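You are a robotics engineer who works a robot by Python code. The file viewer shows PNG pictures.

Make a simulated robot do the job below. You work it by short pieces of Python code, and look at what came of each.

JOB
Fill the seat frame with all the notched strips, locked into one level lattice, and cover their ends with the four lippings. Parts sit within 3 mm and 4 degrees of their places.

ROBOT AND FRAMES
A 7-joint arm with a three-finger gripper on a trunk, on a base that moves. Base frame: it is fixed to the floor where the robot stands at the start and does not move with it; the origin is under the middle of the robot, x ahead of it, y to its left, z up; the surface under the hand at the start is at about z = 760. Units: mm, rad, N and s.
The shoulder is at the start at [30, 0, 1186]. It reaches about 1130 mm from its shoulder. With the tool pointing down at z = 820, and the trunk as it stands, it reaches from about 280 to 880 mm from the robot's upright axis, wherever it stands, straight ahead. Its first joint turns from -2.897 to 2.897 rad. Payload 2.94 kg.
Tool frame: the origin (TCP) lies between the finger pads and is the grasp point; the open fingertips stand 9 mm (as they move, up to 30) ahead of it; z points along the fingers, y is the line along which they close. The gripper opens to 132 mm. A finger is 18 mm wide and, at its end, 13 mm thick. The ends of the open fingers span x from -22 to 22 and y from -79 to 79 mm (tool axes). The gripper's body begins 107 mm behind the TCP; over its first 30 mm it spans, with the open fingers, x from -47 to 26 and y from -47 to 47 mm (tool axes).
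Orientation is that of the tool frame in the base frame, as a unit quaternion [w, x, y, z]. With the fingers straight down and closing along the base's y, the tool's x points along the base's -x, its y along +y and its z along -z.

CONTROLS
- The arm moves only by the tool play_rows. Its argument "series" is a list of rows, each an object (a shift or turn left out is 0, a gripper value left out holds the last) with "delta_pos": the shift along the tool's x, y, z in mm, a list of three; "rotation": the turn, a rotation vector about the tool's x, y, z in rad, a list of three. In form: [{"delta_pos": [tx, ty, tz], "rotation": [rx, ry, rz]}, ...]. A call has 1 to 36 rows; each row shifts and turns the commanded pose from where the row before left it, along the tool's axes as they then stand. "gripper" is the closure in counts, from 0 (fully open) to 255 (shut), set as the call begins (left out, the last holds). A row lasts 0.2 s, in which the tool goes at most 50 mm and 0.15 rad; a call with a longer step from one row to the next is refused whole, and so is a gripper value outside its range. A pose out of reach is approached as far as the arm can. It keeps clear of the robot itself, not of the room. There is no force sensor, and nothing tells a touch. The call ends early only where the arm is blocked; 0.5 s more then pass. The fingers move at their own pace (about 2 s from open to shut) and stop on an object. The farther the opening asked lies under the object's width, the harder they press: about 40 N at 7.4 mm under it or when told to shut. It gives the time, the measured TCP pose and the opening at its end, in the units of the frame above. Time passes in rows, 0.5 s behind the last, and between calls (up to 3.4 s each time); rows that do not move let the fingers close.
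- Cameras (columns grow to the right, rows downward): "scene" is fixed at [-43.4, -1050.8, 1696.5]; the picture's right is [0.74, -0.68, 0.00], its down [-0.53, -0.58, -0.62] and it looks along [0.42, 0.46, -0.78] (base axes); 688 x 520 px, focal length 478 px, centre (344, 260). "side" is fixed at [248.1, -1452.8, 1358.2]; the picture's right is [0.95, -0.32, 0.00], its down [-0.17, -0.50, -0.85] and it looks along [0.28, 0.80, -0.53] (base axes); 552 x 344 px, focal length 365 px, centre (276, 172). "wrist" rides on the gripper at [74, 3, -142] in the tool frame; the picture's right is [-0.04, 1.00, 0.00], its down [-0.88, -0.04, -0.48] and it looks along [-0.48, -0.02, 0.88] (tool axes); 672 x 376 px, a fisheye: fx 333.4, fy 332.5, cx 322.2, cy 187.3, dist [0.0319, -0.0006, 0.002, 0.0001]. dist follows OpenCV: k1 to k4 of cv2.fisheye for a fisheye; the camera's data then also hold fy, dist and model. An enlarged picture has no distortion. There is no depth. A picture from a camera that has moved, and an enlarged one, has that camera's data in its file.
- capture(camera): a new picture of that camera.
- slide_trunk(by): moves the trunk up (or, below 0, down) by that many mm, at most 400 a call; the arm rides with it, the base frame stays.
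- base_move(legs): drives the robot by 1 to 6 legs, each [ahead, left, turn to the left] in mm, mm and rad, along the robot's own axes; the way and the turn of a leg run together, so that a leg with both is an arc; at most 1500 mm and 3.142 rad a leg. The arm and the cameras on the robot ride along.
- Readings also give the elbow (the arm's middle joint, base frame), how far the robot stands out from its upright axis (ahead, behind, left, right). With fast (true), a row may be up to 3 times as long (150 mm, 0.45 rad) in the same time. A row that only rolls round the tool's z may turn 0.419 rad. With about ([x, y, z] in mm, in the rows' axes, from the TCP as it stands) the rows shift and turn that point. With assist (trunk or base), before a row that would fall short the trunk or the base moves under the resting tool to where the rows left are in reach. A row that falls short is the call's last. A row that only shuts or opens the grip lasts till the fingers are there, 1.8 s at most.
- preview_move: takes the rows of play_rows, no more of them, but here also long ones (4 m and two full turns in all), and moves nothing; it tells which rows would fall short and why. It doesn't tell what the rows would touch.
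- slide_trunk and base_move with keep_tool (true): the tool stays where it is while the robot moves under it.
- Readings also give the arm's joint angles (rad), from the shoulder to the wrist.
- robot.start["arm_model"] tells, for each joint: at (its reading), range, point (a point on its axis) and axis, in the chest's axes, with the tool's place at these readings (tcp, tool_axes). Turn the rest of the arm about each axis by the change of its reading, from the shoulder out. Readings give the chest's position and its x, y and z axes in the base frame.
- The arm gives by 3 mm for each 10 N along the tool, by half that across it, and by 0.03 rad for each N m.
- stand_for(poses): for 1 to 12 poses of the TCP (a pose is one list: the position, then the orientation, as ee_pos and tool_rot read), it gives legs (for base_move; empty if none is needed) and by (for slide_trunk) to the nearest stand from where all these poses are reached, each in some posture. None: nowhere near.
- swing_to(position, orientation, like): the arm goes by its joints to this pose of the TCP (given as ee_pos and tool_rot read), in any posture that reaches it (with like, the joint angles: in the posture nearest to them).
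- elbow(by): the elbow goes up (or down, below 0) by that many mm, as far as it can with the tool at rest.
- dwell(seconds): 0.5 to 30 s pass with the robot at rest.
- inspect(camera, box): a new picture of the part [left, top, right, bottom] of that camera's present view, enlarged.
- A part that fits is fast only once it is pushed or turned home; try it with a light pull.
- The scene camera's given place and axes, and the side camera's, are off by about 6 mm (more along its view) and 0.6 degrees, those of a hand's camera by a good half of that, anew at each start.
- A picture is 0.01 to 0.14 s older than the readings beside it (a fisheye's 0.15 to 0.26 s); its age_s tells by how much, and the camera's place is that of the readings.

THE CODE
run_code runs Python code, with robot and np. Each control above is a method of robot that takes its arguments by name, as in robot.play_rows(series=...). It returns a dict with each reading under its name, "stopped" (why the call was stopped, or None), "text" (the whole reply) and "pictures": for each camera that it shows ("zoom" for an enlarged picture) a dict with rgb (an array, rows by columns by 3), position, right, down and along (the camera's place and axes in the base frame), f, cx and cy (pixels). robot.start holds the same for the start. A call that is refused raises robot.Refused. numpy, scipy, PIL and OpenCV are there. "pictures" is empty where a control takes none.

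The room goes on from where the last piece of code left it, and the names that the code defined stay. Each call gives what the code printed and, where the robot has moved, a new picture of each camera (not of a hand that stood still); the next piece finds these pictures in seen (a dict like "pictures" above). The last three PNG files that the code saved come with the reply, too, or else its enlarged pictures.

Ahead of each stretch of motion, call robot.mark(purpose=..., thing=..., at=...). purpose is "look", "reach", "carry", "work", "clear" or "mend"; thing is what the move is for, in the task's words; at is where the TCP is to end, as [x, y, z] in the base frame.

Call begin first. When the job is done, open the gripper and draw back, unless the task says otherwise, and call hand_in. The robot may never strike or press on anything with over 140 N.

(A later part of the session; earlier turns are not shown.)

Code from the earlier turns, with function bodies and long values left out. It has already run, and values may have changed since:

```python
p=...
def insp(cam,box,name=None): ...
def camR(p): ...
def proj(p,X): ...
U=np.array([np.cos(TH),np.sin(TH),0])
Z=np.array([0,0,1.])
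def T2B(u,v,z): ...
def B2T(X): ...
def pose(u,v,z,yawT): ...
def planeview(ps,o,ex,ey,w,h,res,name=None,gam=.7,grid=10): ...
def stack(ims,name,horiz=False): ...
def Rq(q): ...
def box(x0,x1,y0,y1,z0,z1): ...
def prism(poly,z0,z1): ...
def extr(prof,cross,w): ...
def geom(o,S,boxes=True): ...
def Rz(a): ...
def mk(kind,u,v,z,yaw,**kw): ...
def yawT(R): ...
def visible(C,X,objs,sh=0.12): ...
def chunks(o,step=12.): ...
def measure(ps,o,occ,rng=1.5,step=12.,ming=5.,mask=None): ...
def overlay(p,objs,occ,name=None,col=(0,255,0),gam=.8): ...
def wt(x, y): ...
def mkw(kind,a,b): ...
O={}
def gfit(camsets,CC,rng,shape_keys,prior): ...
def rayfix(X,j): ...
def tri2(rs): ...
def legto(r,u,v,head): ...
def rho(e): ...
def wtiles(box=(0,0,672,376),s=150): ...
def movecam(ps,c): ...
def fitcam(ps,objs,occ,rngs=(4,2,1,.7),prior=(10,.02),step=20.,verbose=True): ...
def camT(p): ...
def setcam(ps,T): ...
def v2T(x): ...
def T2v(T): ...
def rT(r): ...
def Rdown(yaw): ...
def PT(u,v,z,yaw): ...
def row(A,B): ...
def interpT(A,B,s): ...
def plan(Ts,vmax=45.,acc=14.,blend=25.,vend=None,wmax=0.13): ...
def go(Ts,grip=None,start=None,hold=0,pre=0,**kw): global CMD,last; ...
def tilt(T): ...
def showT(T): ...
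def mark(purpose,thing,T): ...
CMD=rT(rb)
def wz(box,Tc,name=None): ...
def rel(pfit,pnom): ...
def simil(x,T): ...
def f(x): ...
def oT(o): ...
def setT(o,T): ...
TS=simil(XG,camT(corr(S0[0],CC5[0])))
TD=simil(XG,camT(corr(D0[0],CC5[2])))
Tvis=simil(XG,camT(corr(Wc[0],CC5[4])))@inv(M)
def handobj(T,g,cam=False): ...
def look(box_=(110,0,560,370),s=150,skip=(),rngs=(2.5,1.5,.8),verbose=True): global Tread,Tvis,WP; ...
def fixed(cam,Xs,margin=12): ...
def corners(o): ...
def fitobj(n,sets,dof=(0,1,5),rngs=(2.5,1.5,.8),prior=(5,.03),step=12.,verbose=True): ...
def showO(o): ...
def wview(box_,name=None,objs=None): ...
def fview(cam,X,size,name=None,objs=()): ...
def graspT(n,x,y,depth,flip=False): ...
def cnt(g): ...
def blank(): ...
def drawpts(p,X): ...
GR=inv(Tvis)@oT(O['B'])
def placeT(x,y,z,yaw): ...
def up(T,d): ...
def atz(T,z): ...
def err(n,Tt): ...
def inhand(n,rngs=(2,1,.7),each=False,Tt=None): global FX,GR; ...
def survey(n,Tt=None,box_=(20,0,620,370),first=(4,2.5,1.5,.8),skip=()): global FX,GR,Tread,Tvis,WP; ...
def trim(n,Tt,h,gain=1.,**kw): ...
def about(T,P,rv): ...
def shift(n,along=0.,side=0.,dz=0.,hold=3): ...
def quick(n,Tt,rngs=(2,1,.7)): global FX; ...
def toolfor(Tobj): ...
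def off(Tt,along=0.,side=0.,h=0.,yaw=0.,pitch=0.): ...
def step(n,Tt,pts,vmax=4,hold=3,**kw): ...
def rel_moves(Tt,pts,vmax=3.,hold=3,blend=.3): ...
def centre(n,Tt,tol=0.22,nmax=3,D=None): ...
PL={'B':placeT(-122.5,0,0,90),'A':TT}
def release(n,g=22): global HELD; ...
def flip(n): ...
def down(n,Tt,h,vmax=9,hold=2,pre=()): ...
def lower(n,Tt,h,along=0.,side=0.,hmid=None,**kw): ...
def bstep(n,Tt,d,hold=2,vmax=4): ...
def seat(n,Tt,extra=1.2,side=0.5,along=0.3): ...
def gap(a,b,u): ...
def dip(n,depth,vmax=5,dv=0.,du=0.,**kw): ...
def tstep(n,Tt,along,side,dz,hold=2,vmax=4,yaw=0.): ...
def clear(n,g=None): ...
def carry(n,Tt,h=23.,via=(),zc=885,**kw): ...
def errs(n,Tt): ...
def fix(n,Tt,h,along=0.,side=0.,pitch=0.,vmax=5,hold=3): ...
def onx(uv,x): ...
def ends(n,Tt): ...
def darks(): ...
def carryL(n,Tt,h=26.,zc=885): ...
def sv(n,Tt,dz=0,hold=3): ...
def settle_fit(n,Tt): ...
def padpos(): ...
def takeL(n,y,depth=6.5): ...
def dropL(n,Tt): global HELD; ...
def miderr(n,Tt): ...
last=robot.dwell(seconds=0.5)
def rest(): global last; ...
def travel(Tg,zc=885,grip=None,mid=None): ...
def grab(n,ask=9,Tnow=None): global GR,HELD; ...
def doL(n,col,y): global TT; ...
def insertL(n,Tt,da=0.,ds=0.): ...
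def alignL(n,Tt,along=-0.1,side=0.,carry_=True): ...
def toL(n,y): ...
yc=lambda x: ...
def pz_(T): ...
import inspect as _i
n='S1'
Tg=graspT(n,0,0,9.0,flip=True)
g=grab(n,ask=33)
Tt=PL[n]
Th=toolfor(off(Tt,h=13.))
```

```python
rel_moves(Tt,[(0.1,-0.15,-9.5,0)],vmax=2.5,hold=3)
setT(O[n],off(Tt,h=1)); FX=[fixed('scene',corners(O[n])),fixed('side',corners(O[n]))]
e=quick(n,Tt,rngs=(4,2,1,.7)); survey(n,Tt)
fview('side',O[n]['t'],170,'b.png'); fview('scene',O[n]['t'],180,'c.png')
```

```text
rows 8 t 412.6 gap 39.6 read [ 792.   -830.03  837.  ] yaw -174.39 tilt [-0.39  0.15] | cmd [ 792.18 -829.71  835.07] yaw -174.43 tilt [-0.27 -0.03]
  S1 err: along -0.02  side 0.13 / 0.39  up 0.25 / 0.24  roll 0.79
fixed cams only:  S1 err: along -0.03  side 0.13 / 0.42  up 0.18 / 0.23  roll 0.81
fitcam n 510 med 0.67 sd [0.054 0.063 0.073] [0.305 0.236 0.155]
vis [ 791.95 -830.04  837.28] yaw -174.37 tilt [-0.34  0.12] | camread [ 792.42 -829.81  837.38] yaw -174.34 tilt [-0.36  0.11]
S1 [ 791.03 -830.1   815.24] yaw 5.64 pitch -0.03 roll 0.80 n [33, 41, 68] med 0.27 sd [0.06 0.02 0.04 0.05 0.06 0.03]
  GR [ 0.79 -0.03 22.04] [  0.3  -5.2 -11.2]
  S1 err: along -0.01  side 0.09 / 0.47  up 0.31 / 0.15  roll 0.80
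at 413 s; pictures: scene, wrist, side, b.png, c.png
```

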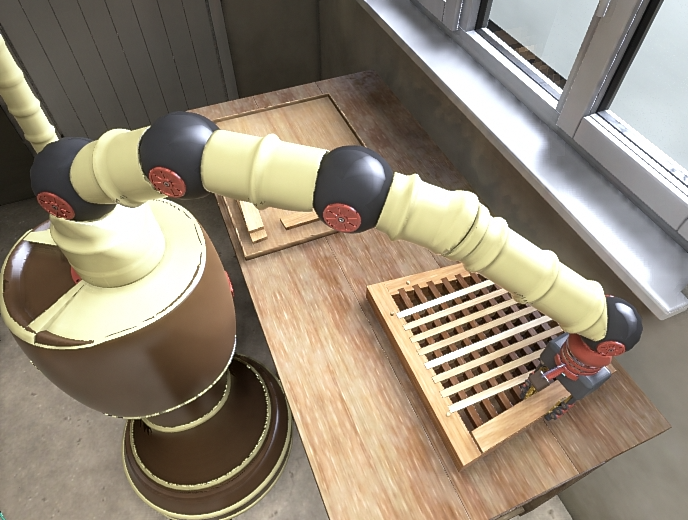

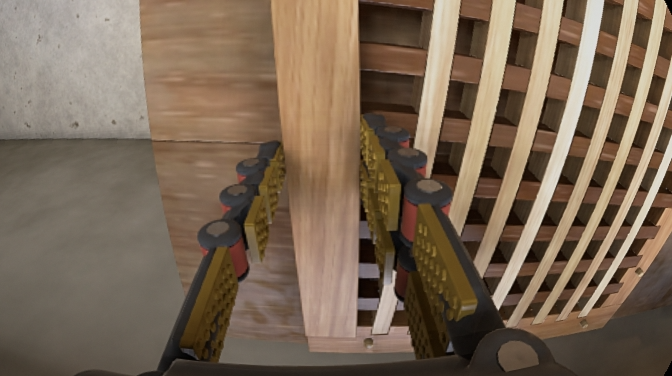

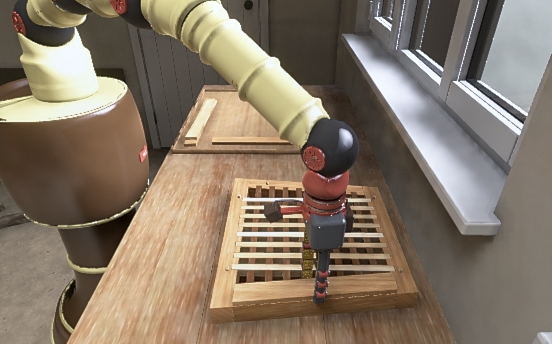

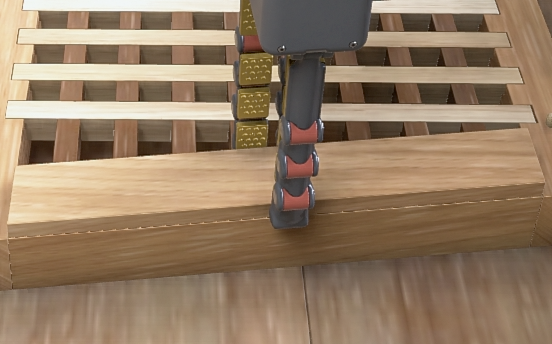

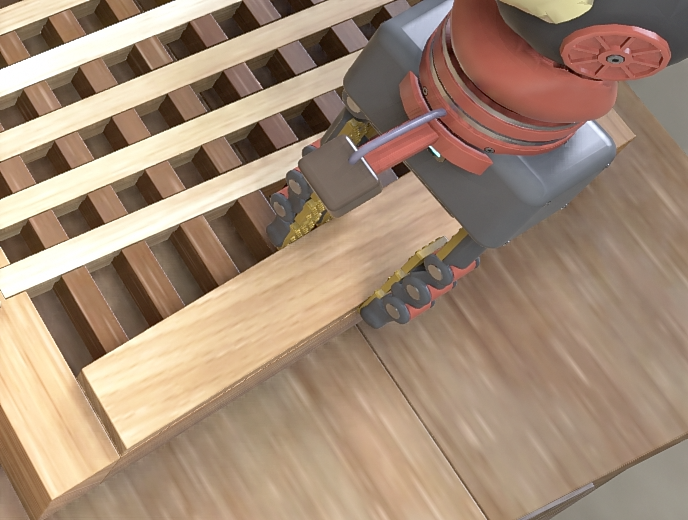

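```python
FX=[fixed('scene',corners(O['S2'])),fixed('side',corners(O['S2']))]
fitobj('S2',FX,dof=(0,1,5),rngs=(2.5,1.5,.8))
p=fview('side',O['S2']['t'],110,'a.png',objs=[O['S2']])
for v in (-200,-210,-220,-230,-240):
    print(v,np.round(proj(p,np.array([T2B(650,v,778)]))[0],1) if True else 0)
```

```text
S2 [ 645.12 -166.88  776.6 ] yaw -0.42 pitch 0.00 roll 0.00 n [34, 67] med 0.29 sd [0.08 0.07 0.11]
Traceback (most recent call last):
  File "code118", line 3, in <module>
    p=fview('side',O['S2']['t'],110,'a.png',objs=[O['S2']])
TypeError: unhashable type: 'dict'
at 413 s; pictures: 3419_zoom.png, 3420_zoom.png, 3421_zoom.png
```

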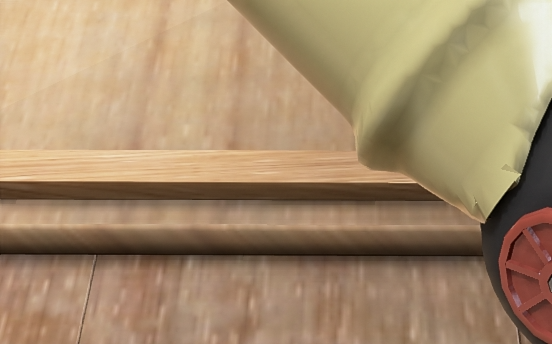

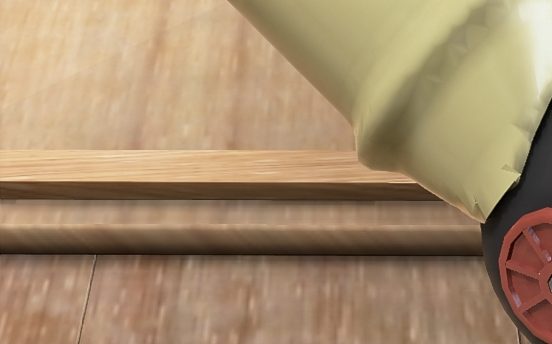

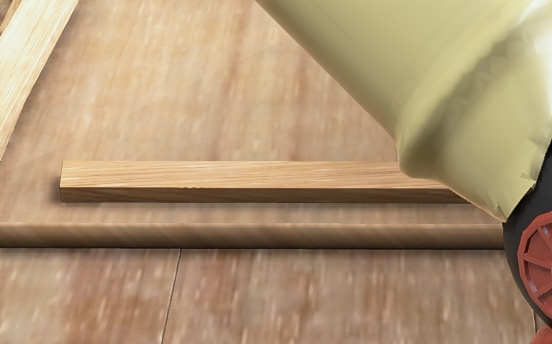

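```python
p=fview('side',O['S2']['t'],110,'a.png',objs=['S2'])
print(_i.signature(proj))
for v in (-200,-210,-220,-230,-240,-250):
    print(v,np.round(proj(p,np.array([T2B(650,v,778)])),1))
blank()
```

```text
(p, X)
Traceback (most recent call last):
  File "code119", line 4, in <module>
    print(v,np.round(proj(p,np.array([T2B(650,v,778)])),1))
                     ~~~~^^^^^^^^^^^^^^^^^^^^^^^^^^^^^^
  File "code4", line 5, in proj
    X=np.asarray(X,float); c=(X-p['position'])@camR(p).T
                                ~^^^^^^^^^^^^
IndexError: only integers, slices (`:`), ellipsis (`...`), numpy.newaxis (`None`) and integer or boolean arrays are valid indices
at 413 s; pictures: a.png
```

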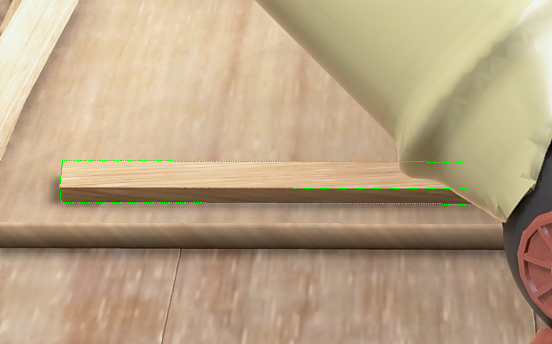

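```python
release('S1',56)
n='S2'
Tg=graspT(n,0,0,9.0,flip=True); print(showT(Tg))
mark('reach','lipping',Tg)
travel(Tg,zc=880)
look(); clear(n)
settle_fit('S1',PL['S1'])
wview([170,60,500,300],'a.png'); fview('side',O[n]['t'],90,'b.png'); fview('side',O['S1']['t'],190,'c.png')
```

```text
rows 2 t 413.6 gap 57.3 read [ 792.01 -830.67  835.9 ] yaw -174.39 tilt [-0.41  0.26] | cmd [ 792.18 -829.71  835.07] yaw -174.43 tilt [-0.27 -0.03]
[ 645.12 -166.88  797.3 ] yaw 179.58 tilt [0. 0.]
rows 25 t 419.3 gap 57.3 read [ 642.79 -167.22  797.6 ] yaw -179.95 tilt [-0.09 -0.13] | cmd [ 645.12 -166.88  797.3 ] yaw 179.58 tilt [ 0. -0.]
fitcam n 24 med 0.18 sd [0.892 0.631 0.388] [3.531 2.777 0.523]
vis [ 641.05 -167.28  799.12] yaw 179.75 tilt [ 0.37 -0.2 ] | camread [ 644.48 -166.06  797.56] yaw 179.83 tilt [ 0.01 -0.18]
  tip in S2 x -3.9 y -0.53 h -7.2  pad clear left 8.12 right 9.18
S1 [ 790.93 -830.11  815.25] yaw 5.63 pitch -0.00 roll -0.00 n [87, 83] med 0.45 sd [0.06 0.02 0.05 0.07 0.04]
  S1 err: along -0.10  side 0.12 / 0.43  up 0.25 / 0.23  roll -0.00
at 420 s; pictures: scene, wrist, side, a.png, b.png, c.png
```

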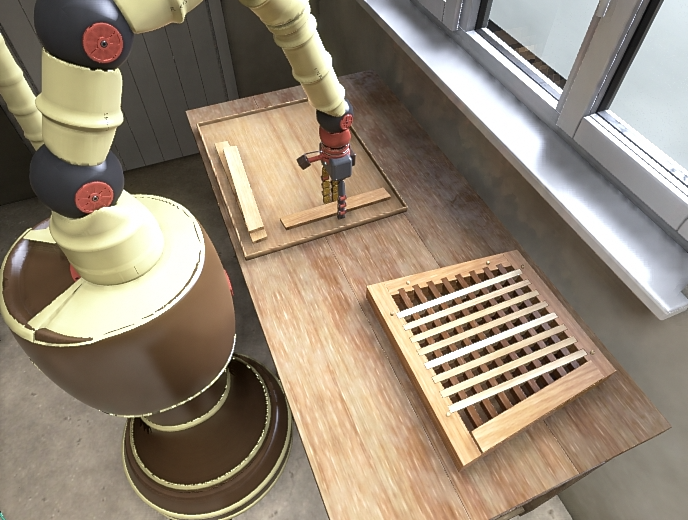

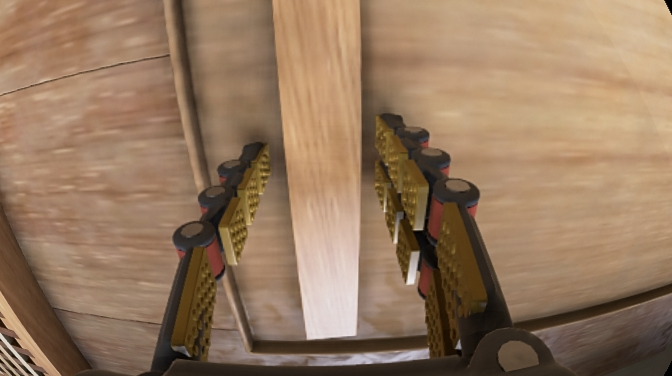

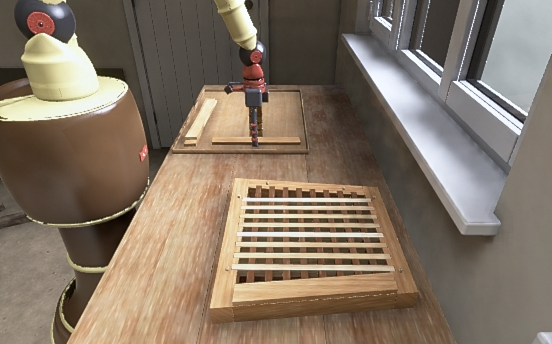

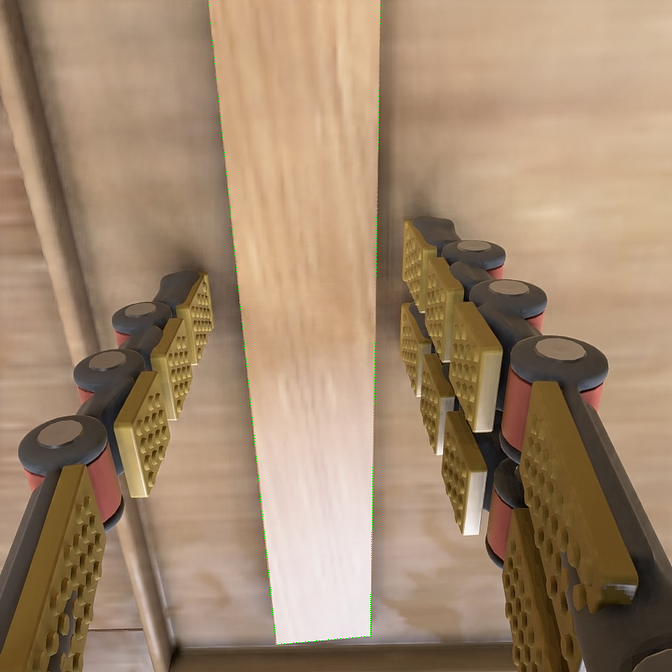

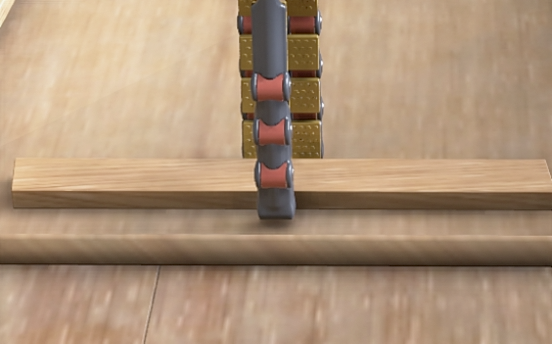

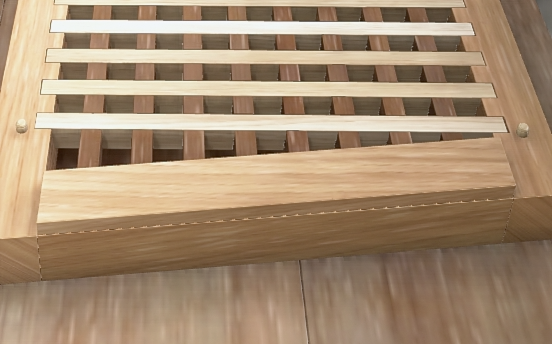

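```python
Tn=Tvis.copy(); Tn[:3,3]+=1.5*U
g=grab(n,ask=33,Tnow=Tn); print('gap',g)
Tt=PL[n]
assert 35<g<42
Th=toolfor(off(Tt,h=11.5)); print(showT(Th))
mark('carry','lipping',toolfor(Tt))
travel(Th,zc=880)
survey(n,Tt); print(ends(n,Tt))
fview('side',O[n]['t'],150,'b.png'); fview('scene',O[n]['t'],180,'c.png'); wview([170,20,500,350],'a.png')
```

```text
rows 3 t 421.4 gap 39.5 read [ 643.16 -166.77  797.9 ] yaw -179.95 tilt [-0.05 -0.36] | cmd [ 645.12 -166.88  797.3 ] yaw 179.58 tilt [ 0. -0.]
gap 39.5
[ 791.04 -490.16  849.03] yaw 173.57 tilt [ 0.01 -0.  ]
rows 17 t 425.7 gap 39.5 read [ 790.93 -489.99  847.6 ] yaw 173.49 tilt [-0.13  0.1 ] | cmd [ 791.04 -490.16  849.03] yaw 173.57 tilt [ 0.01 -0.  ]
fixed cams only:  S2 err: along -2.92  side 0.34 / -0.43  up 10.59 / 11.04  roll 0.65
fitcam n 659 med 0.75 sd [0.069 0.028 0.072] [0.208 0.24  0.154]
vis [ 790.05 -489.9   848.25] yaw 173.49 tilt [-0.1   0.15] | camread [ 791.11 -490.61  848.78] yaw 173.49 tilt [-0.12  0.05]
S2 [ 790.78 -490.08  825.77] yaw -6.52 pitch 0.04 roll 0.70 n [34, 68, 72] med 0.56 sd [0.07 0.03 0.04 0.06 0.07 0.05]
  GR [-0.79 -0.15 22.48] [-0.2 -2.7 -9.8]
  S2 err: along -2.84  side 0.28 / -0.19  up 10.64 / 10.86  roll 0.70
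(array([-152.733,    0.28 ,   10.639]), array([147.047,  -0.191,  10.86 ]))
at 426 s; pictures: scene, wrist, side, b.png, c.png, a.png
```

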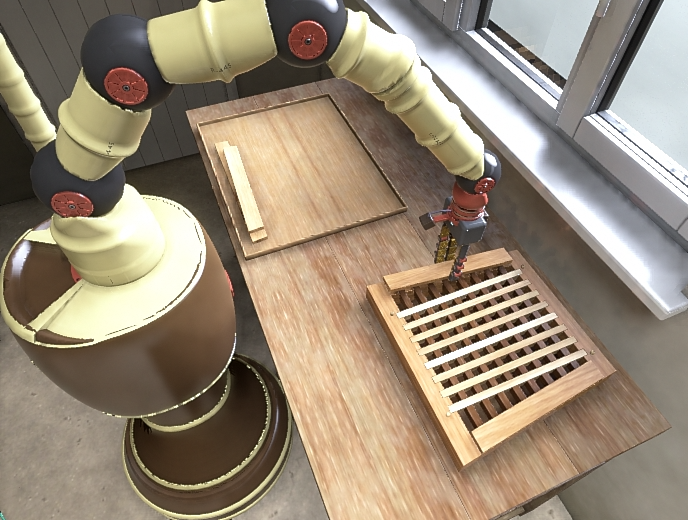

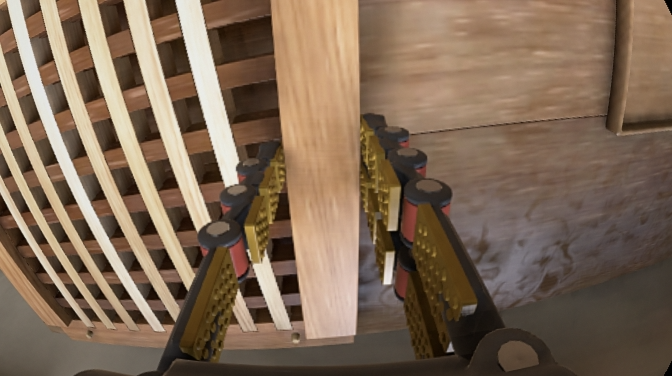

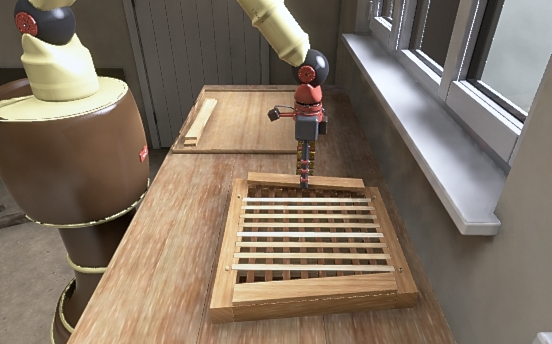

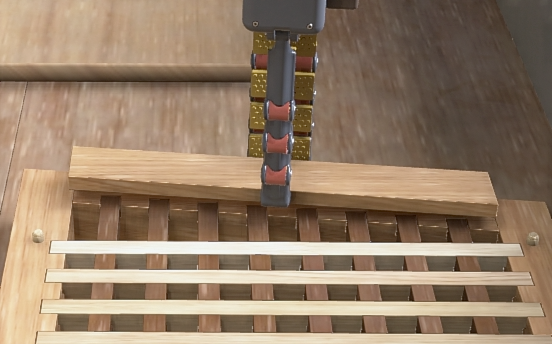

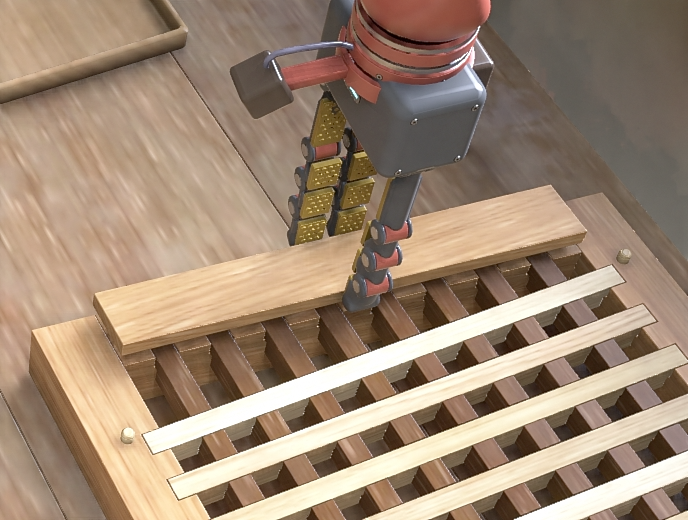

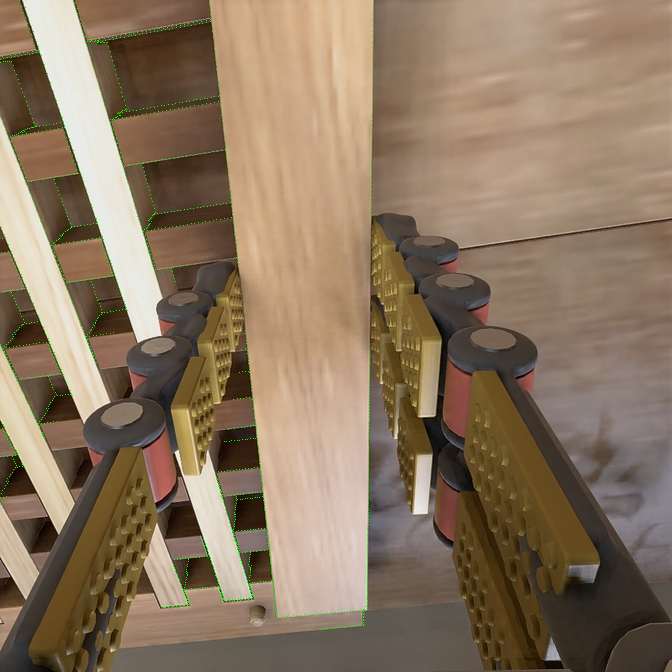

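```python
rel_moves(Tt,[(2.5,0,-1.8,0)],vmax=3,hold=3)
setT(O[n],off(Tt,h=9.0)); survey(n,Tt); blank()
```

```text
rows 5 t 427.3 gap 39.5 read [ 792.46 -490.72  846.6 ] yaw 173.49 tilt [-0.13  0.1 ] | cmd [ 793.53 -490.44  847.23] yaw 173.57 tilt [ 0.01 -0.  ]
fixed cams only:  S2 err: along -1.36  side -0.11 / -0.93  up 10.35 / 10.87  roll 0.64
fitcam n 677 med 0.74 sd [0.066 0.028 0.067] [0.196 0.227 0.15 ]
vis [ 791.56 -490.56  848.01] yaw 173.49 tilt [-0.1   0.14] | camread [ 791.91 -491.48  847.19] yaw 173.48 tilt [0.05 0.03]
S2 [ 792.3  -490.75  825.58] yaw -6.52 pitch 0.05 roll 0.69 n [35, 68, 73] med 0.56 sd [0.07 0.03 0.04 0.06 0.07 0.05]
  GR [-0.8  -0.15 22.43] [-0.3 -2.9 -9.8]
  S2 err: along -1.26  side -0.19 / -0.70  up 10.43 / 10.69  roll 0.69
at 427 s; pictures: scene, wrist, side, z.png
```

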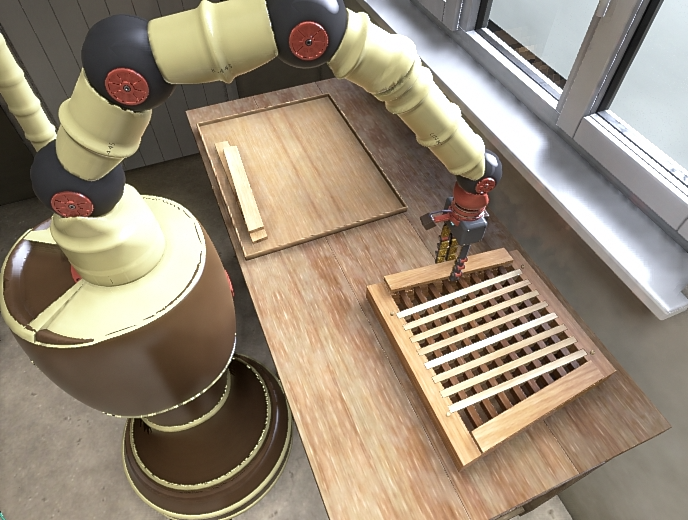

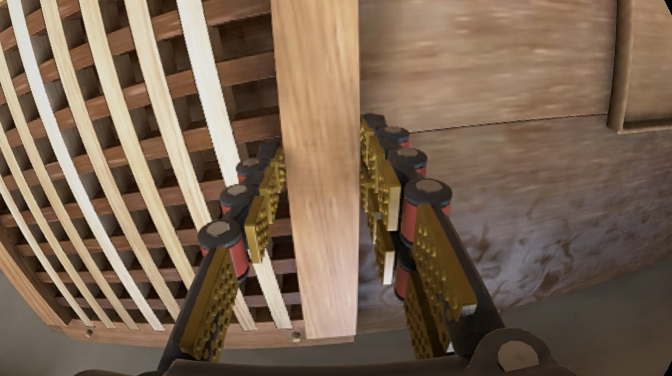

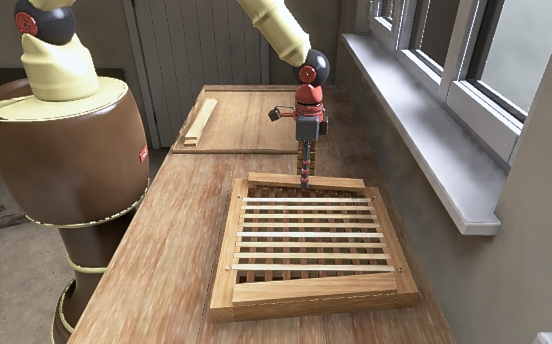

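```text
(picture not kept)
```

```python
rel_moves(Tt,[(0.9,0.4,-2,0),(0.9,0.4,-12.3,0)],vmax=2.5,hold=3)
setT(O[n],off(Tt,h=1)); e=quick(n,Tt,rngs=(4,2,1,.7)); survey(n,Tt)
fview('side',O[n]['t'],150,'b.png'); fview('scene',O[n]['t'],180,'c.png')
```

```text
rows 9 t 429.2 gap 39.5 read [ 793.7  -491.23  837.8 ] yaw 173.62 tilt [-0.35  0.07] | cmd [ 794.47 -490.14  834.93] yaw 173.57 tilt [ 0.01 -0.  ]
  S2 err: along 0.22  side -0.01 / -0.54  up 0.31 / 0.63  roll 0.39
fixed cams only:  S2 err: along 0.25  side 0.11 / -0.46  up 0.21 / 0.57  roll 0.42
fitcam n 628 med 0.77 sd [0.069 0.028 0.076] [0.219 0.25  0.16 ]
vis [ 793.28 -490.35  837.86] yaw 173.51 tilt [-0.32  0.07] | camread [ 793.85 -489.44  837.07] yaw 173.57 tilt [-0.36  0.04]
S2 [ 793.89 -490.56  815.34] yaw -6.49 pitch 0.04 roll 0.45 n [35, 63, 66] med 0.40 sd [0.07 0.03 0.04 0.05 0.06 0.05]
  GR [-0.75 -0.15 22.51] [-0.  -6.3 -7.2]
  S2 err: along 0.30  side 0.09 / -0.25  up 0.23 / 0.42  roll 0.45
at 429 s; pictures: scene, wrist, side, b.png, c.png
```

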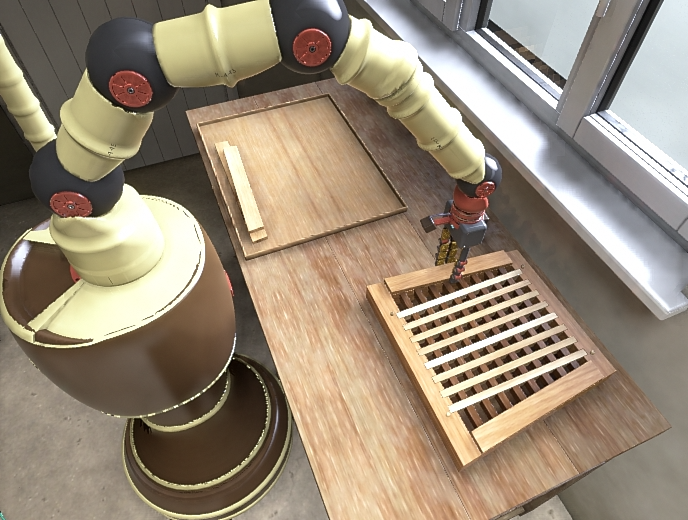

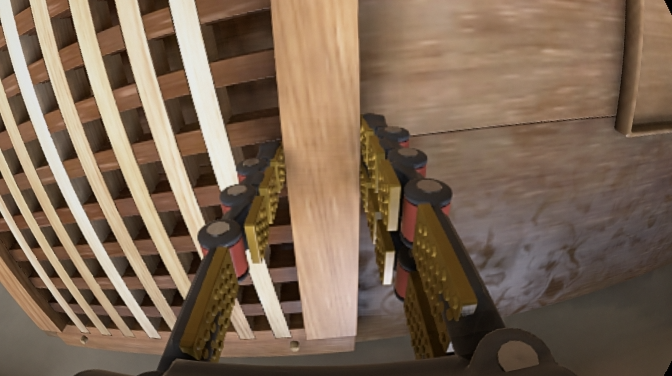

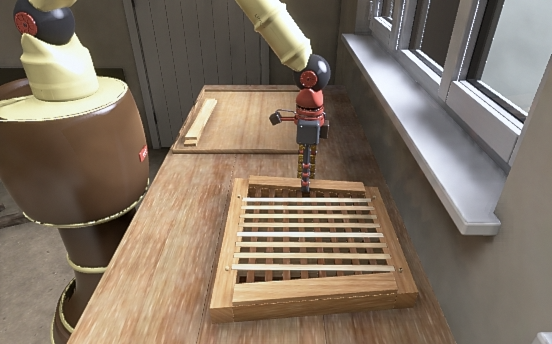

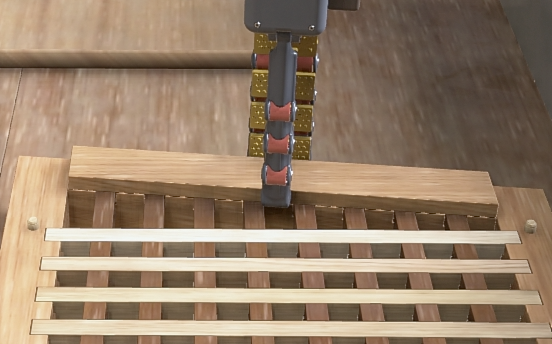

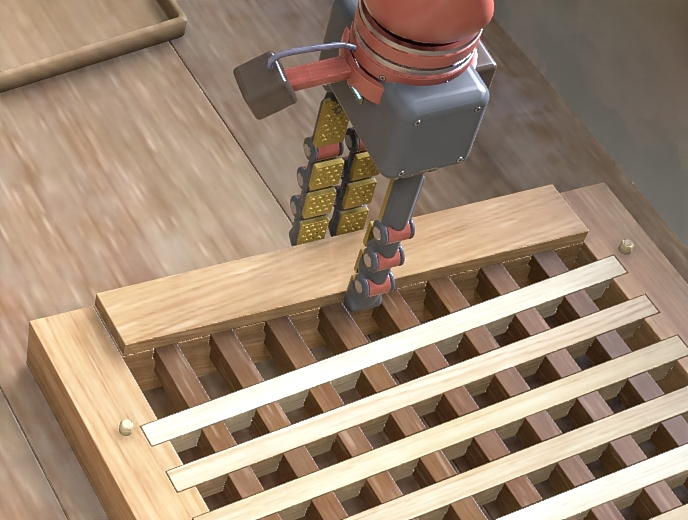

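```python
def ray(cam,px):
    p=setcam(dict(robot.start['pictures'][cam]),TS if cam=='scene' else TD)
    return p
try:
    ps=ray('scene',0); pd=ray('side',0)
    def rr(p,px):
        d=camR(p).T@np.array([(px[0]-p['cx'])/p['f'],(px[1]-p['cy'])/p['f'],1]); return np.array(p['position']),d/np.linalg.norm(d)
    def tri(a,b):
        (o1,d1),(o2,d2)=rr(ps,a),rr(pd,b); A=np.c_[d1,-d2]; s=np.linalg.lstsq(A,o2-o1,rcond=None)[0]; return np.round(B2T((o1+s[0]*d1+o2+s[1]*d2)/2),0), round(np.linalg.norm(o1+s[0]*d1-o2-s[1]*d2),1)
    print('sill corner',tri((668,312),(463,225)),tri((665,319),(462,234)))
except Exception as ex: print('err',ex)
for x in (50,65,80,95):
    Tq=PT(962.4,-661.7+x,836,-90.43)
    r=robot.preview_move(series=[row(CMD,atz(CMD,885)),row(atz(CMD,885),atz(Tq,885)),row(atz(Tq,885),Tq)])
    print(x,r['text'][:400])
for x in (65,80):
    Tg=graspT('P1',x,0,8.5,flip=True); print(showT(Tg))
    Tq=PT(962.4,-661.7+x,836,-90.43)
    W=[CMD,atz(CMD,885),atz(Tg,885),Tg,atz(Tg,885),atz(Tq,885),Tq]
    r=robot.preview_move(series=[row(a,b) for a,b in zip(W[:-1],W[1:])]); print(r['text'][:600])
insp('scene',[560,230,688,340],'a.png'); insp('side',[400,170,520,260],'b.png')
```

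```text
err dictionary update sequence element #0 has length 1; 2 is required
50 every row is in reach
65 every row is in reach
80 every row is in reach
95 every row is in reach
[438.06  65.92 809.56] yaw -93.28 tilt [0. 0.]
every row is in reach
[438.92  80.9  809.56] yaw -93.28 tilt [0. 0.]
every row is in reach
at 429 s; pictures: scene, wrist, side, a.png, b.png
```

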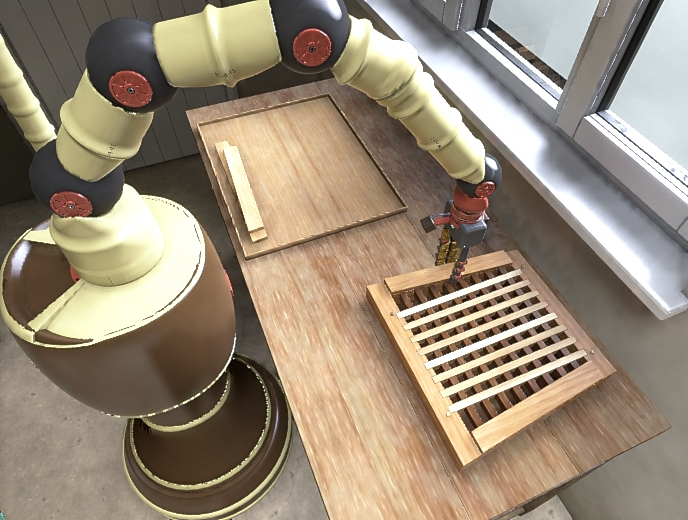

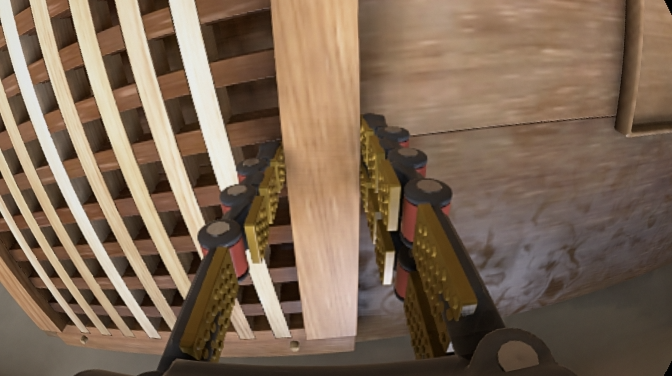

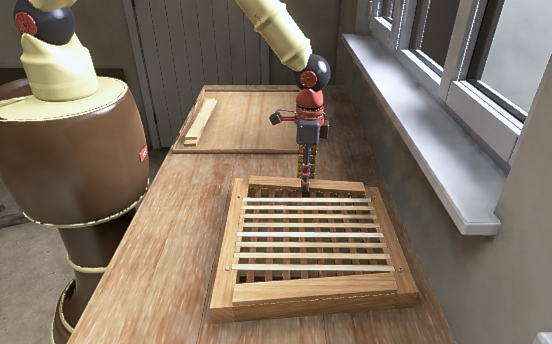

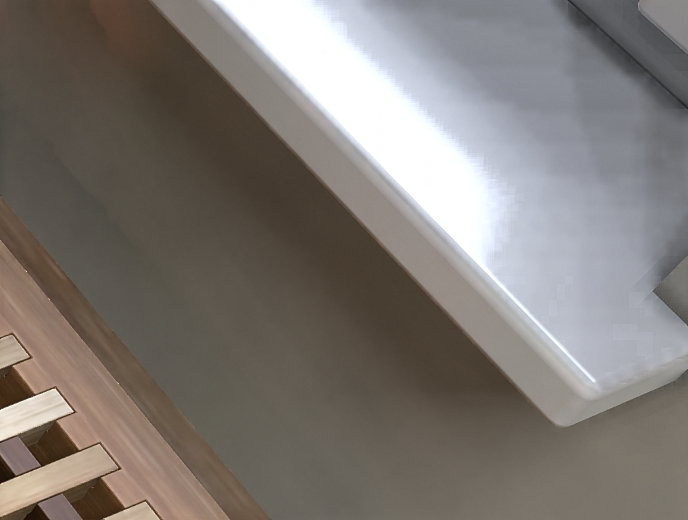

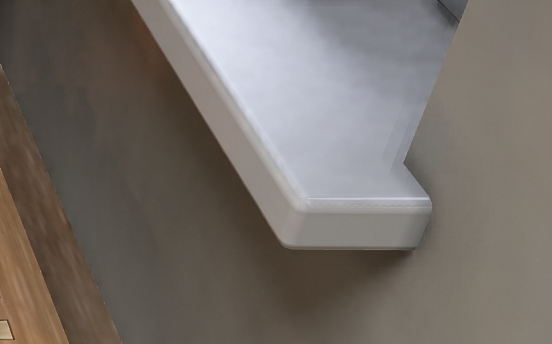

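```python
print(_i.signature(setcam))
a=insp('scene',[560,230,688,340]); b=insp('side',[400,170,520,260])
def rr(p,T,px):
    d=T[:3,:3]@np.array([(px[0]-p['cx'])/p['f'],(px[1]-p['cy'])/p['f'],1]); return T[:3,3],d/np.linalg.norm(d)
print(np.round(TS,3)); print(np.round(camT(a),3))
def tri(pa,pb):
    (o1,d1),(o2,d2)=rr(a,TS,pa),rr(b,TD,pb); A=np.c_[d1,-d2]; s=np.linalg.lstsq(A,o2-o1,rcond=None)[0]; return np.round(B2T((o1+s[0]*d1+o2+s[1]*d2)/2),0), round(np.linalg.norm(o1+s[0]*d1-o2-s[1]*d2),1)
print('bottom corner',tri((563,427),(284,248)),'top corner',tri((590,395),(298,205)))
Xb=T2B(*tri((563,427),(284,248))[0]); zb=Xb[2]
for p,T,px in ((a,TS,(150,0)),(b,TD,(132,0))):
    o,d=rr(p,T,px); print(np.round(B2T(o+d*(zb-o[2])/d[2]),0))
blank()
```

```text
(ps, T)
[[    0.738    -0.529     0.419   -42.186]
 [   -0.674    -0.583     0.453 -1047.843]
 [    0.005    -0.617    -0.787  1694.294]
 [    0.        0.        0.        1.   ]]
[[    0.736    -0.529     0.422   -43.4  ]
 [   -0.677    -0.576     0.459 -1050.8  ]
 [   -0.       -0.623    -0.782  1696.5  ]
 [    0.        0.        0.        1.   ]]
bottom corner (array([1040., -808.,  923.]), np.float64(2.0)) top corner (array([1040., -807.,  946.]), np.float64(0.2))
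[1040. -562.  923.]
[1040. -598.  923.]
at 429 s; pictures: z.png
```

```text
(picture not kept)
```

```python
release('S2',56)
n='P1'
Tg=graspT(n,75,0,8.8,flip=True); print(showT(Tg))
mark('reach','lipping',Tg)
travel(Tg,zc=880)
look(); clear(n)
settle_fit('S2',PL['S2'])
wview([170,20,500,350],'a.png'); fview('side',Tg[:3,3]-[0,0,20],70,'b.png'); fview('scene',Tg[:3,3]-[0,0,20],100,'c.png')
```

```text
rows 2 t 430.8 gap 56.8 read [ 794.62 -489.63  836.3 ] yaw 173.37 tilt [-0.35  0.08] | cmd [ 794.47 -490.14  834.93] yaw 173.57 tilt [ 0.01 -0.  ]
[438.63  75.91 809.26] yaw -93.28 tilt [0. 0.]
rows 24 t 436.6 gap 57.2 read [435.92  75.76 812.1 ] yaw -93.09 tilt [-0.16 -0.02] | cmd [438.63  75.91 809.26] yaw -93.28 tilt [ 0. -0.]
fitcam n 29 med 0.14 sd [0.582 0.503 0.299] [1.897 3.094 0.46 ]
vis [436.56  74.3  812.52] yaw -93.19 tilt [-0.16 -0.01] | camread [436.57  74.04 812.45] yaw -93.20 tilt [-0.08 -0.06]
  tip in P1 x 73.3 y -2.06 h -5.5  pad clear left 6.54 right 10.66
S2 [ 793.75 -490.77  815.51] yaw -6.57 pitch 0.08 roll 0.00 n [85, 82] med 0.42 sd [0.07 0.07 0.07 0.11 0.1 ]
  S2 err: along 0.19  side 0.07 / -0.68  up 0.28 / 0.71  roll 0.00
at 437 s; pictures: scene, wrist, side, a.png, b.png, c.png
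```

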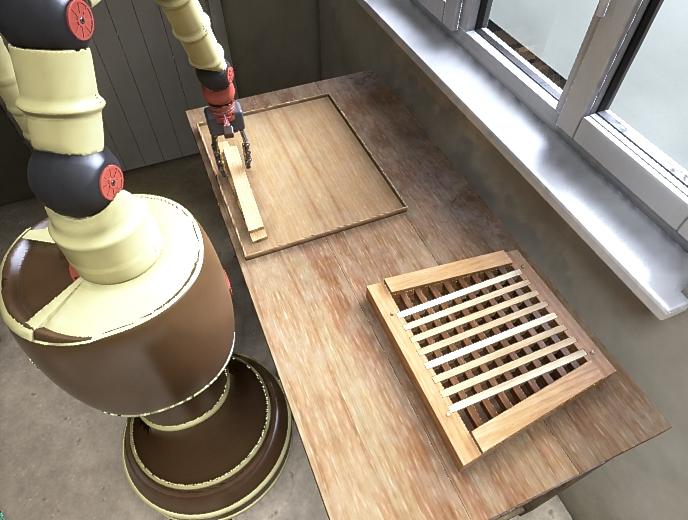

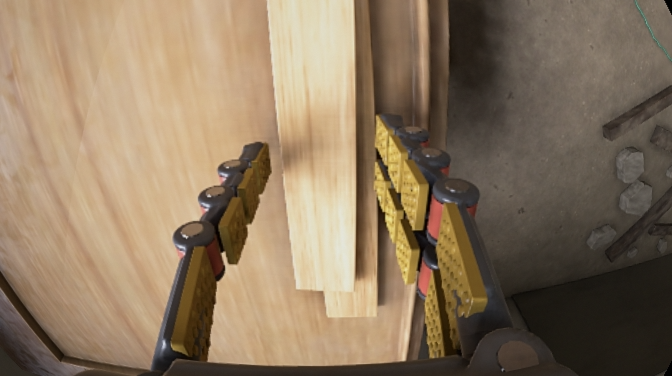

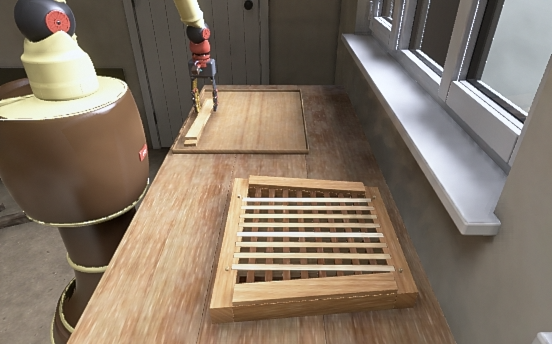

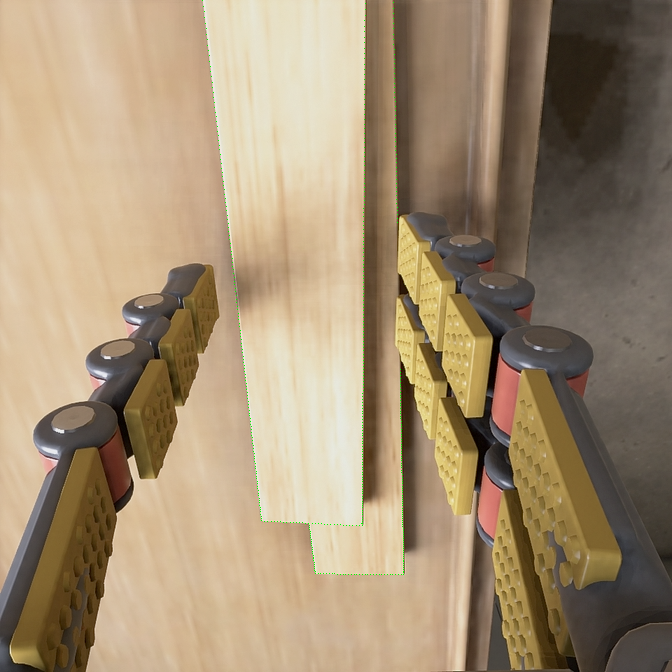

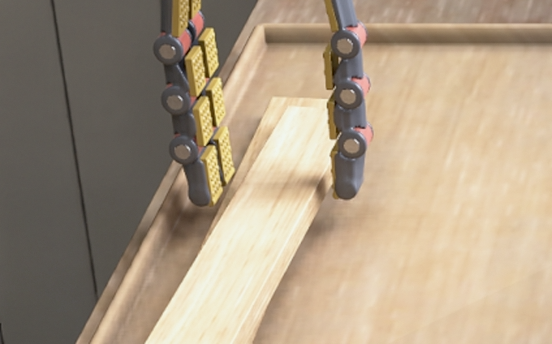

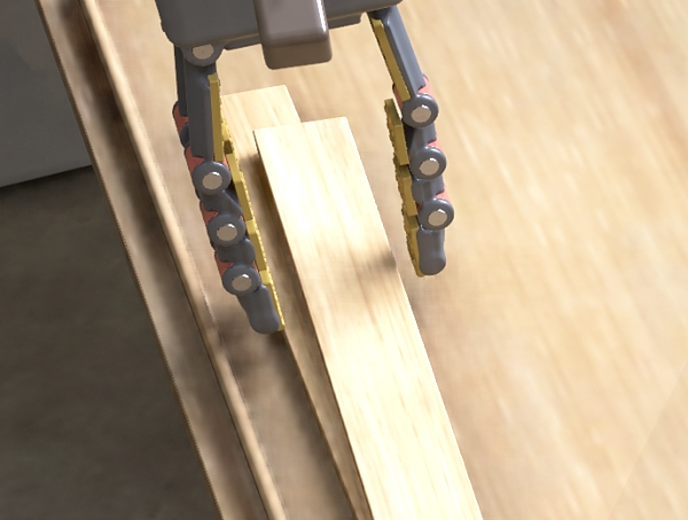

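```python
T=CMD.copy(); T[:3,3]+=1.8*U-3.0*Z
go([T],vmax=4,acc=4,hold=3)
look(); clear(n); blank()
```

```text
rows 6 t 438.4 gap 56.6 read [437.98  73.83 808.  ] yaw -93.09 tilt [-0.16 -0.02] | cmd [440.43  75.91 806.26] yaw -93.28 tilt [ 0. -0.]
fitcam n 29 med 0.11 sd [0.571 0.496 0.291] [1.874 3.096 0.462]
vis [437.58  73.76 808.12] yaw -93.18 tilt [-0.18 -0.02] | camread [436.23  74.56 807.17] yaw -93.11 tilt [-0.17 -0.11]
  tip in P1 x 72.8 y -1.02 h -9.9  pad clear left 7.28 right 9.32
at 438 s; pictures: scene, wrist, side, z.png
```

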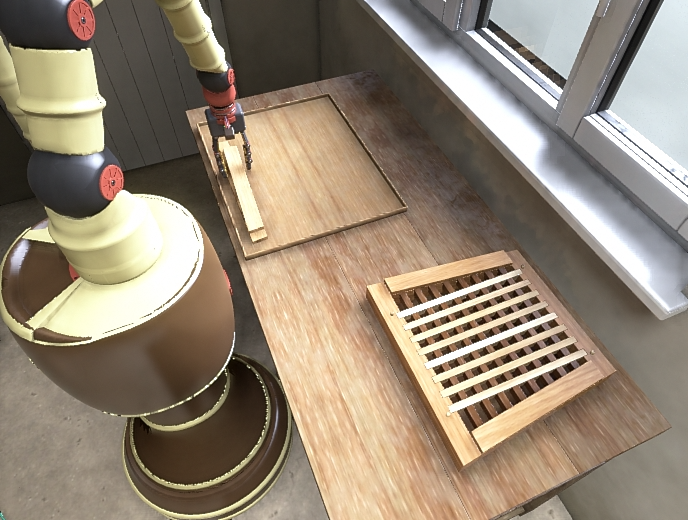

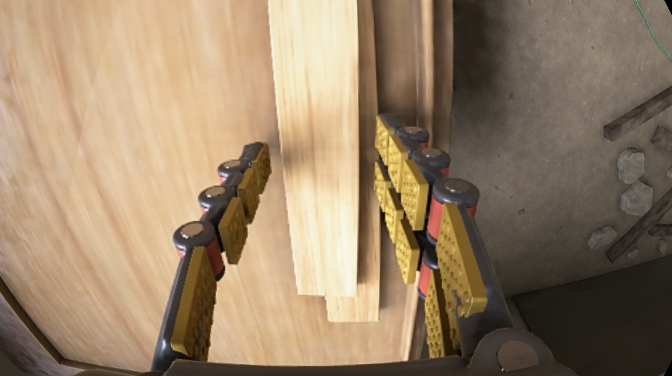

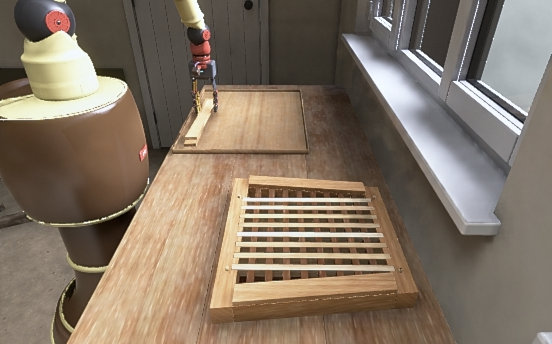

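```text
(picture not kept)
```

```python
g=grab(n,ask=31); print('gap',g)
Tt=PL[n]
assert 35<g<42
print(np.round(GR,3)); print(showT(toolfor(Tt)))
mark('carry','lipping',toolfor(Tt))
go([up(CMD,45)],vmax=20,acc=8,hold=3)
To=oT(O[n]).copy(); To[2,3]+=45
setT(O[n],To); quick(n,To,rngs=(8,4,2,1,.7))
fview('side',O[n]['t'],90,'b.png',objs=[n]); fview('scene',O[n]['t'],140,'c.png',objs=[n])
```

```text
rows 3 t 440.2 gap 39.6 read [438.    74.06 808.4 ] yaw -93.09 tilt [-0.25  0.05] | cmd [440.43  75.91 806.26] yaw -93.28 tilt [ 0. -0.]
gap 39.6
[[-1.     0.     0.002 72.76 ]
 [ 0.     1.     0.     0.   ]
 [-0.002  0.    -1.    19.913]
 [ 0.     0.     0.     1.   ]]
[ 962.92 -588.88  834.77] yaw -90.43 tilt [-0.   -0.12]
rows 9 t 442.1 gap 39.6 read [438.91  74.8  853.  ] yaw -93.18 tilt [-0.07 -0.09] | cmd [440.43  75.91 851.26] yaw -93.28 tilt [ 0. -0.]
  P1 err: along -1.69  side -0.90 / 0.53  up 1.56 / 1.08  roll -2.56
at 442 s; pictures: scene, wrist, side, b.png, c.png
```

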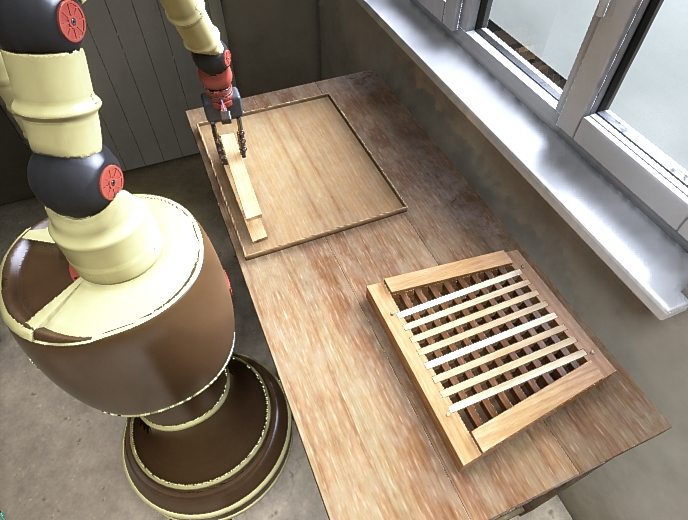

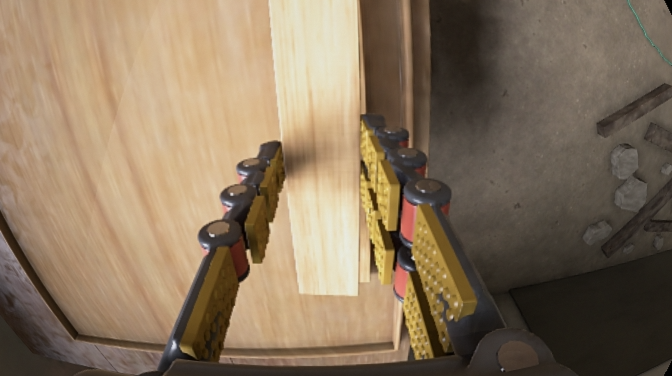

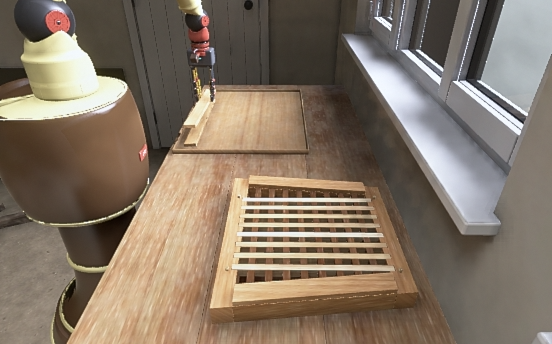

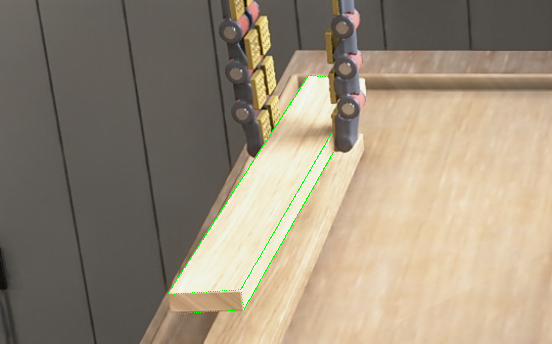

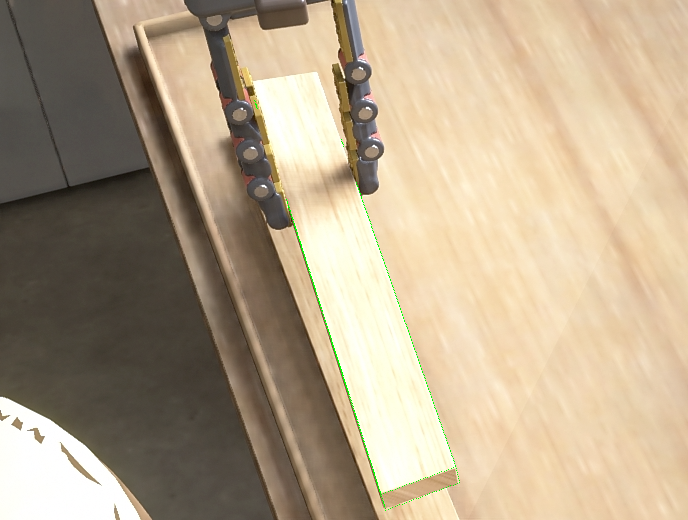

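```python
Th=toolfor(off(Tt,side=-0.5,h=16.)); print(showT(Th))
B=atz(Th,885); B[:3,3]-=12*U
go([atz(CMD,880),B,Th],blend=30,hold=2,acc=9); rest()
survey(n,Tt); print(ends(n,Tt)); print(last['joint angles'])
fview('side',O[n]['t'],160,'b.png'); fview('scene',O[n]['t'],190,'c.png'); wview([170,20,500,350],'a.png')
```

```text
[ 963.42 -588.88  850.77] yaw -90.43 tilt [-0.   -0.12]
rows 28 t 448.8 gap 39.6 read [ 962.41 -589.88  851.2 ] yaw -90.45 tilt [-0.29 -0.21] | cmd [ 963.42 -588.88  850.77] yaw -90.43 tilt [-0.   -0.12]
fixed cams only:  P1 err: along -2.18  side -1.21 / -0.27  up 16.82 / 15.96  roll 0.79
fitcam n 447 med 0.76 sd [0.122 0.079 0.088] [0.413 0.566 0.168]
vis [ 963.5  -589.71  851.11] yaw -90.43 tilt [-0.18 -0.11] | camread [ 964.32 -589.46  850.57] yaw -90.36 tilt [-0.33 -0.19]
P1 [ 963.26 -663.78  831.18] yaw 89.70 pitch -0.18 roll 0.79 n [29, 75, 69] med 0.30 sd [0.07 0.04 0.06 0.05 0.07 0.04]
  GR [74.03 -0.38 20.07] [  2.2   1.1 -10.7]
  P1 err: along -2.10  side -1.27 / -0.53  up 16.70 / 15.63  roll 0.79
(array([-174.044,   -1.268,   16.698]), array([169.846,  -0.533,  15.632]))
[0.325, 1.379, 0.073, 0.442, -0.003, 1.244, -1.869]
at 449 s; pictures: scene, wrist, side, b.png, c.png, a.png
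```

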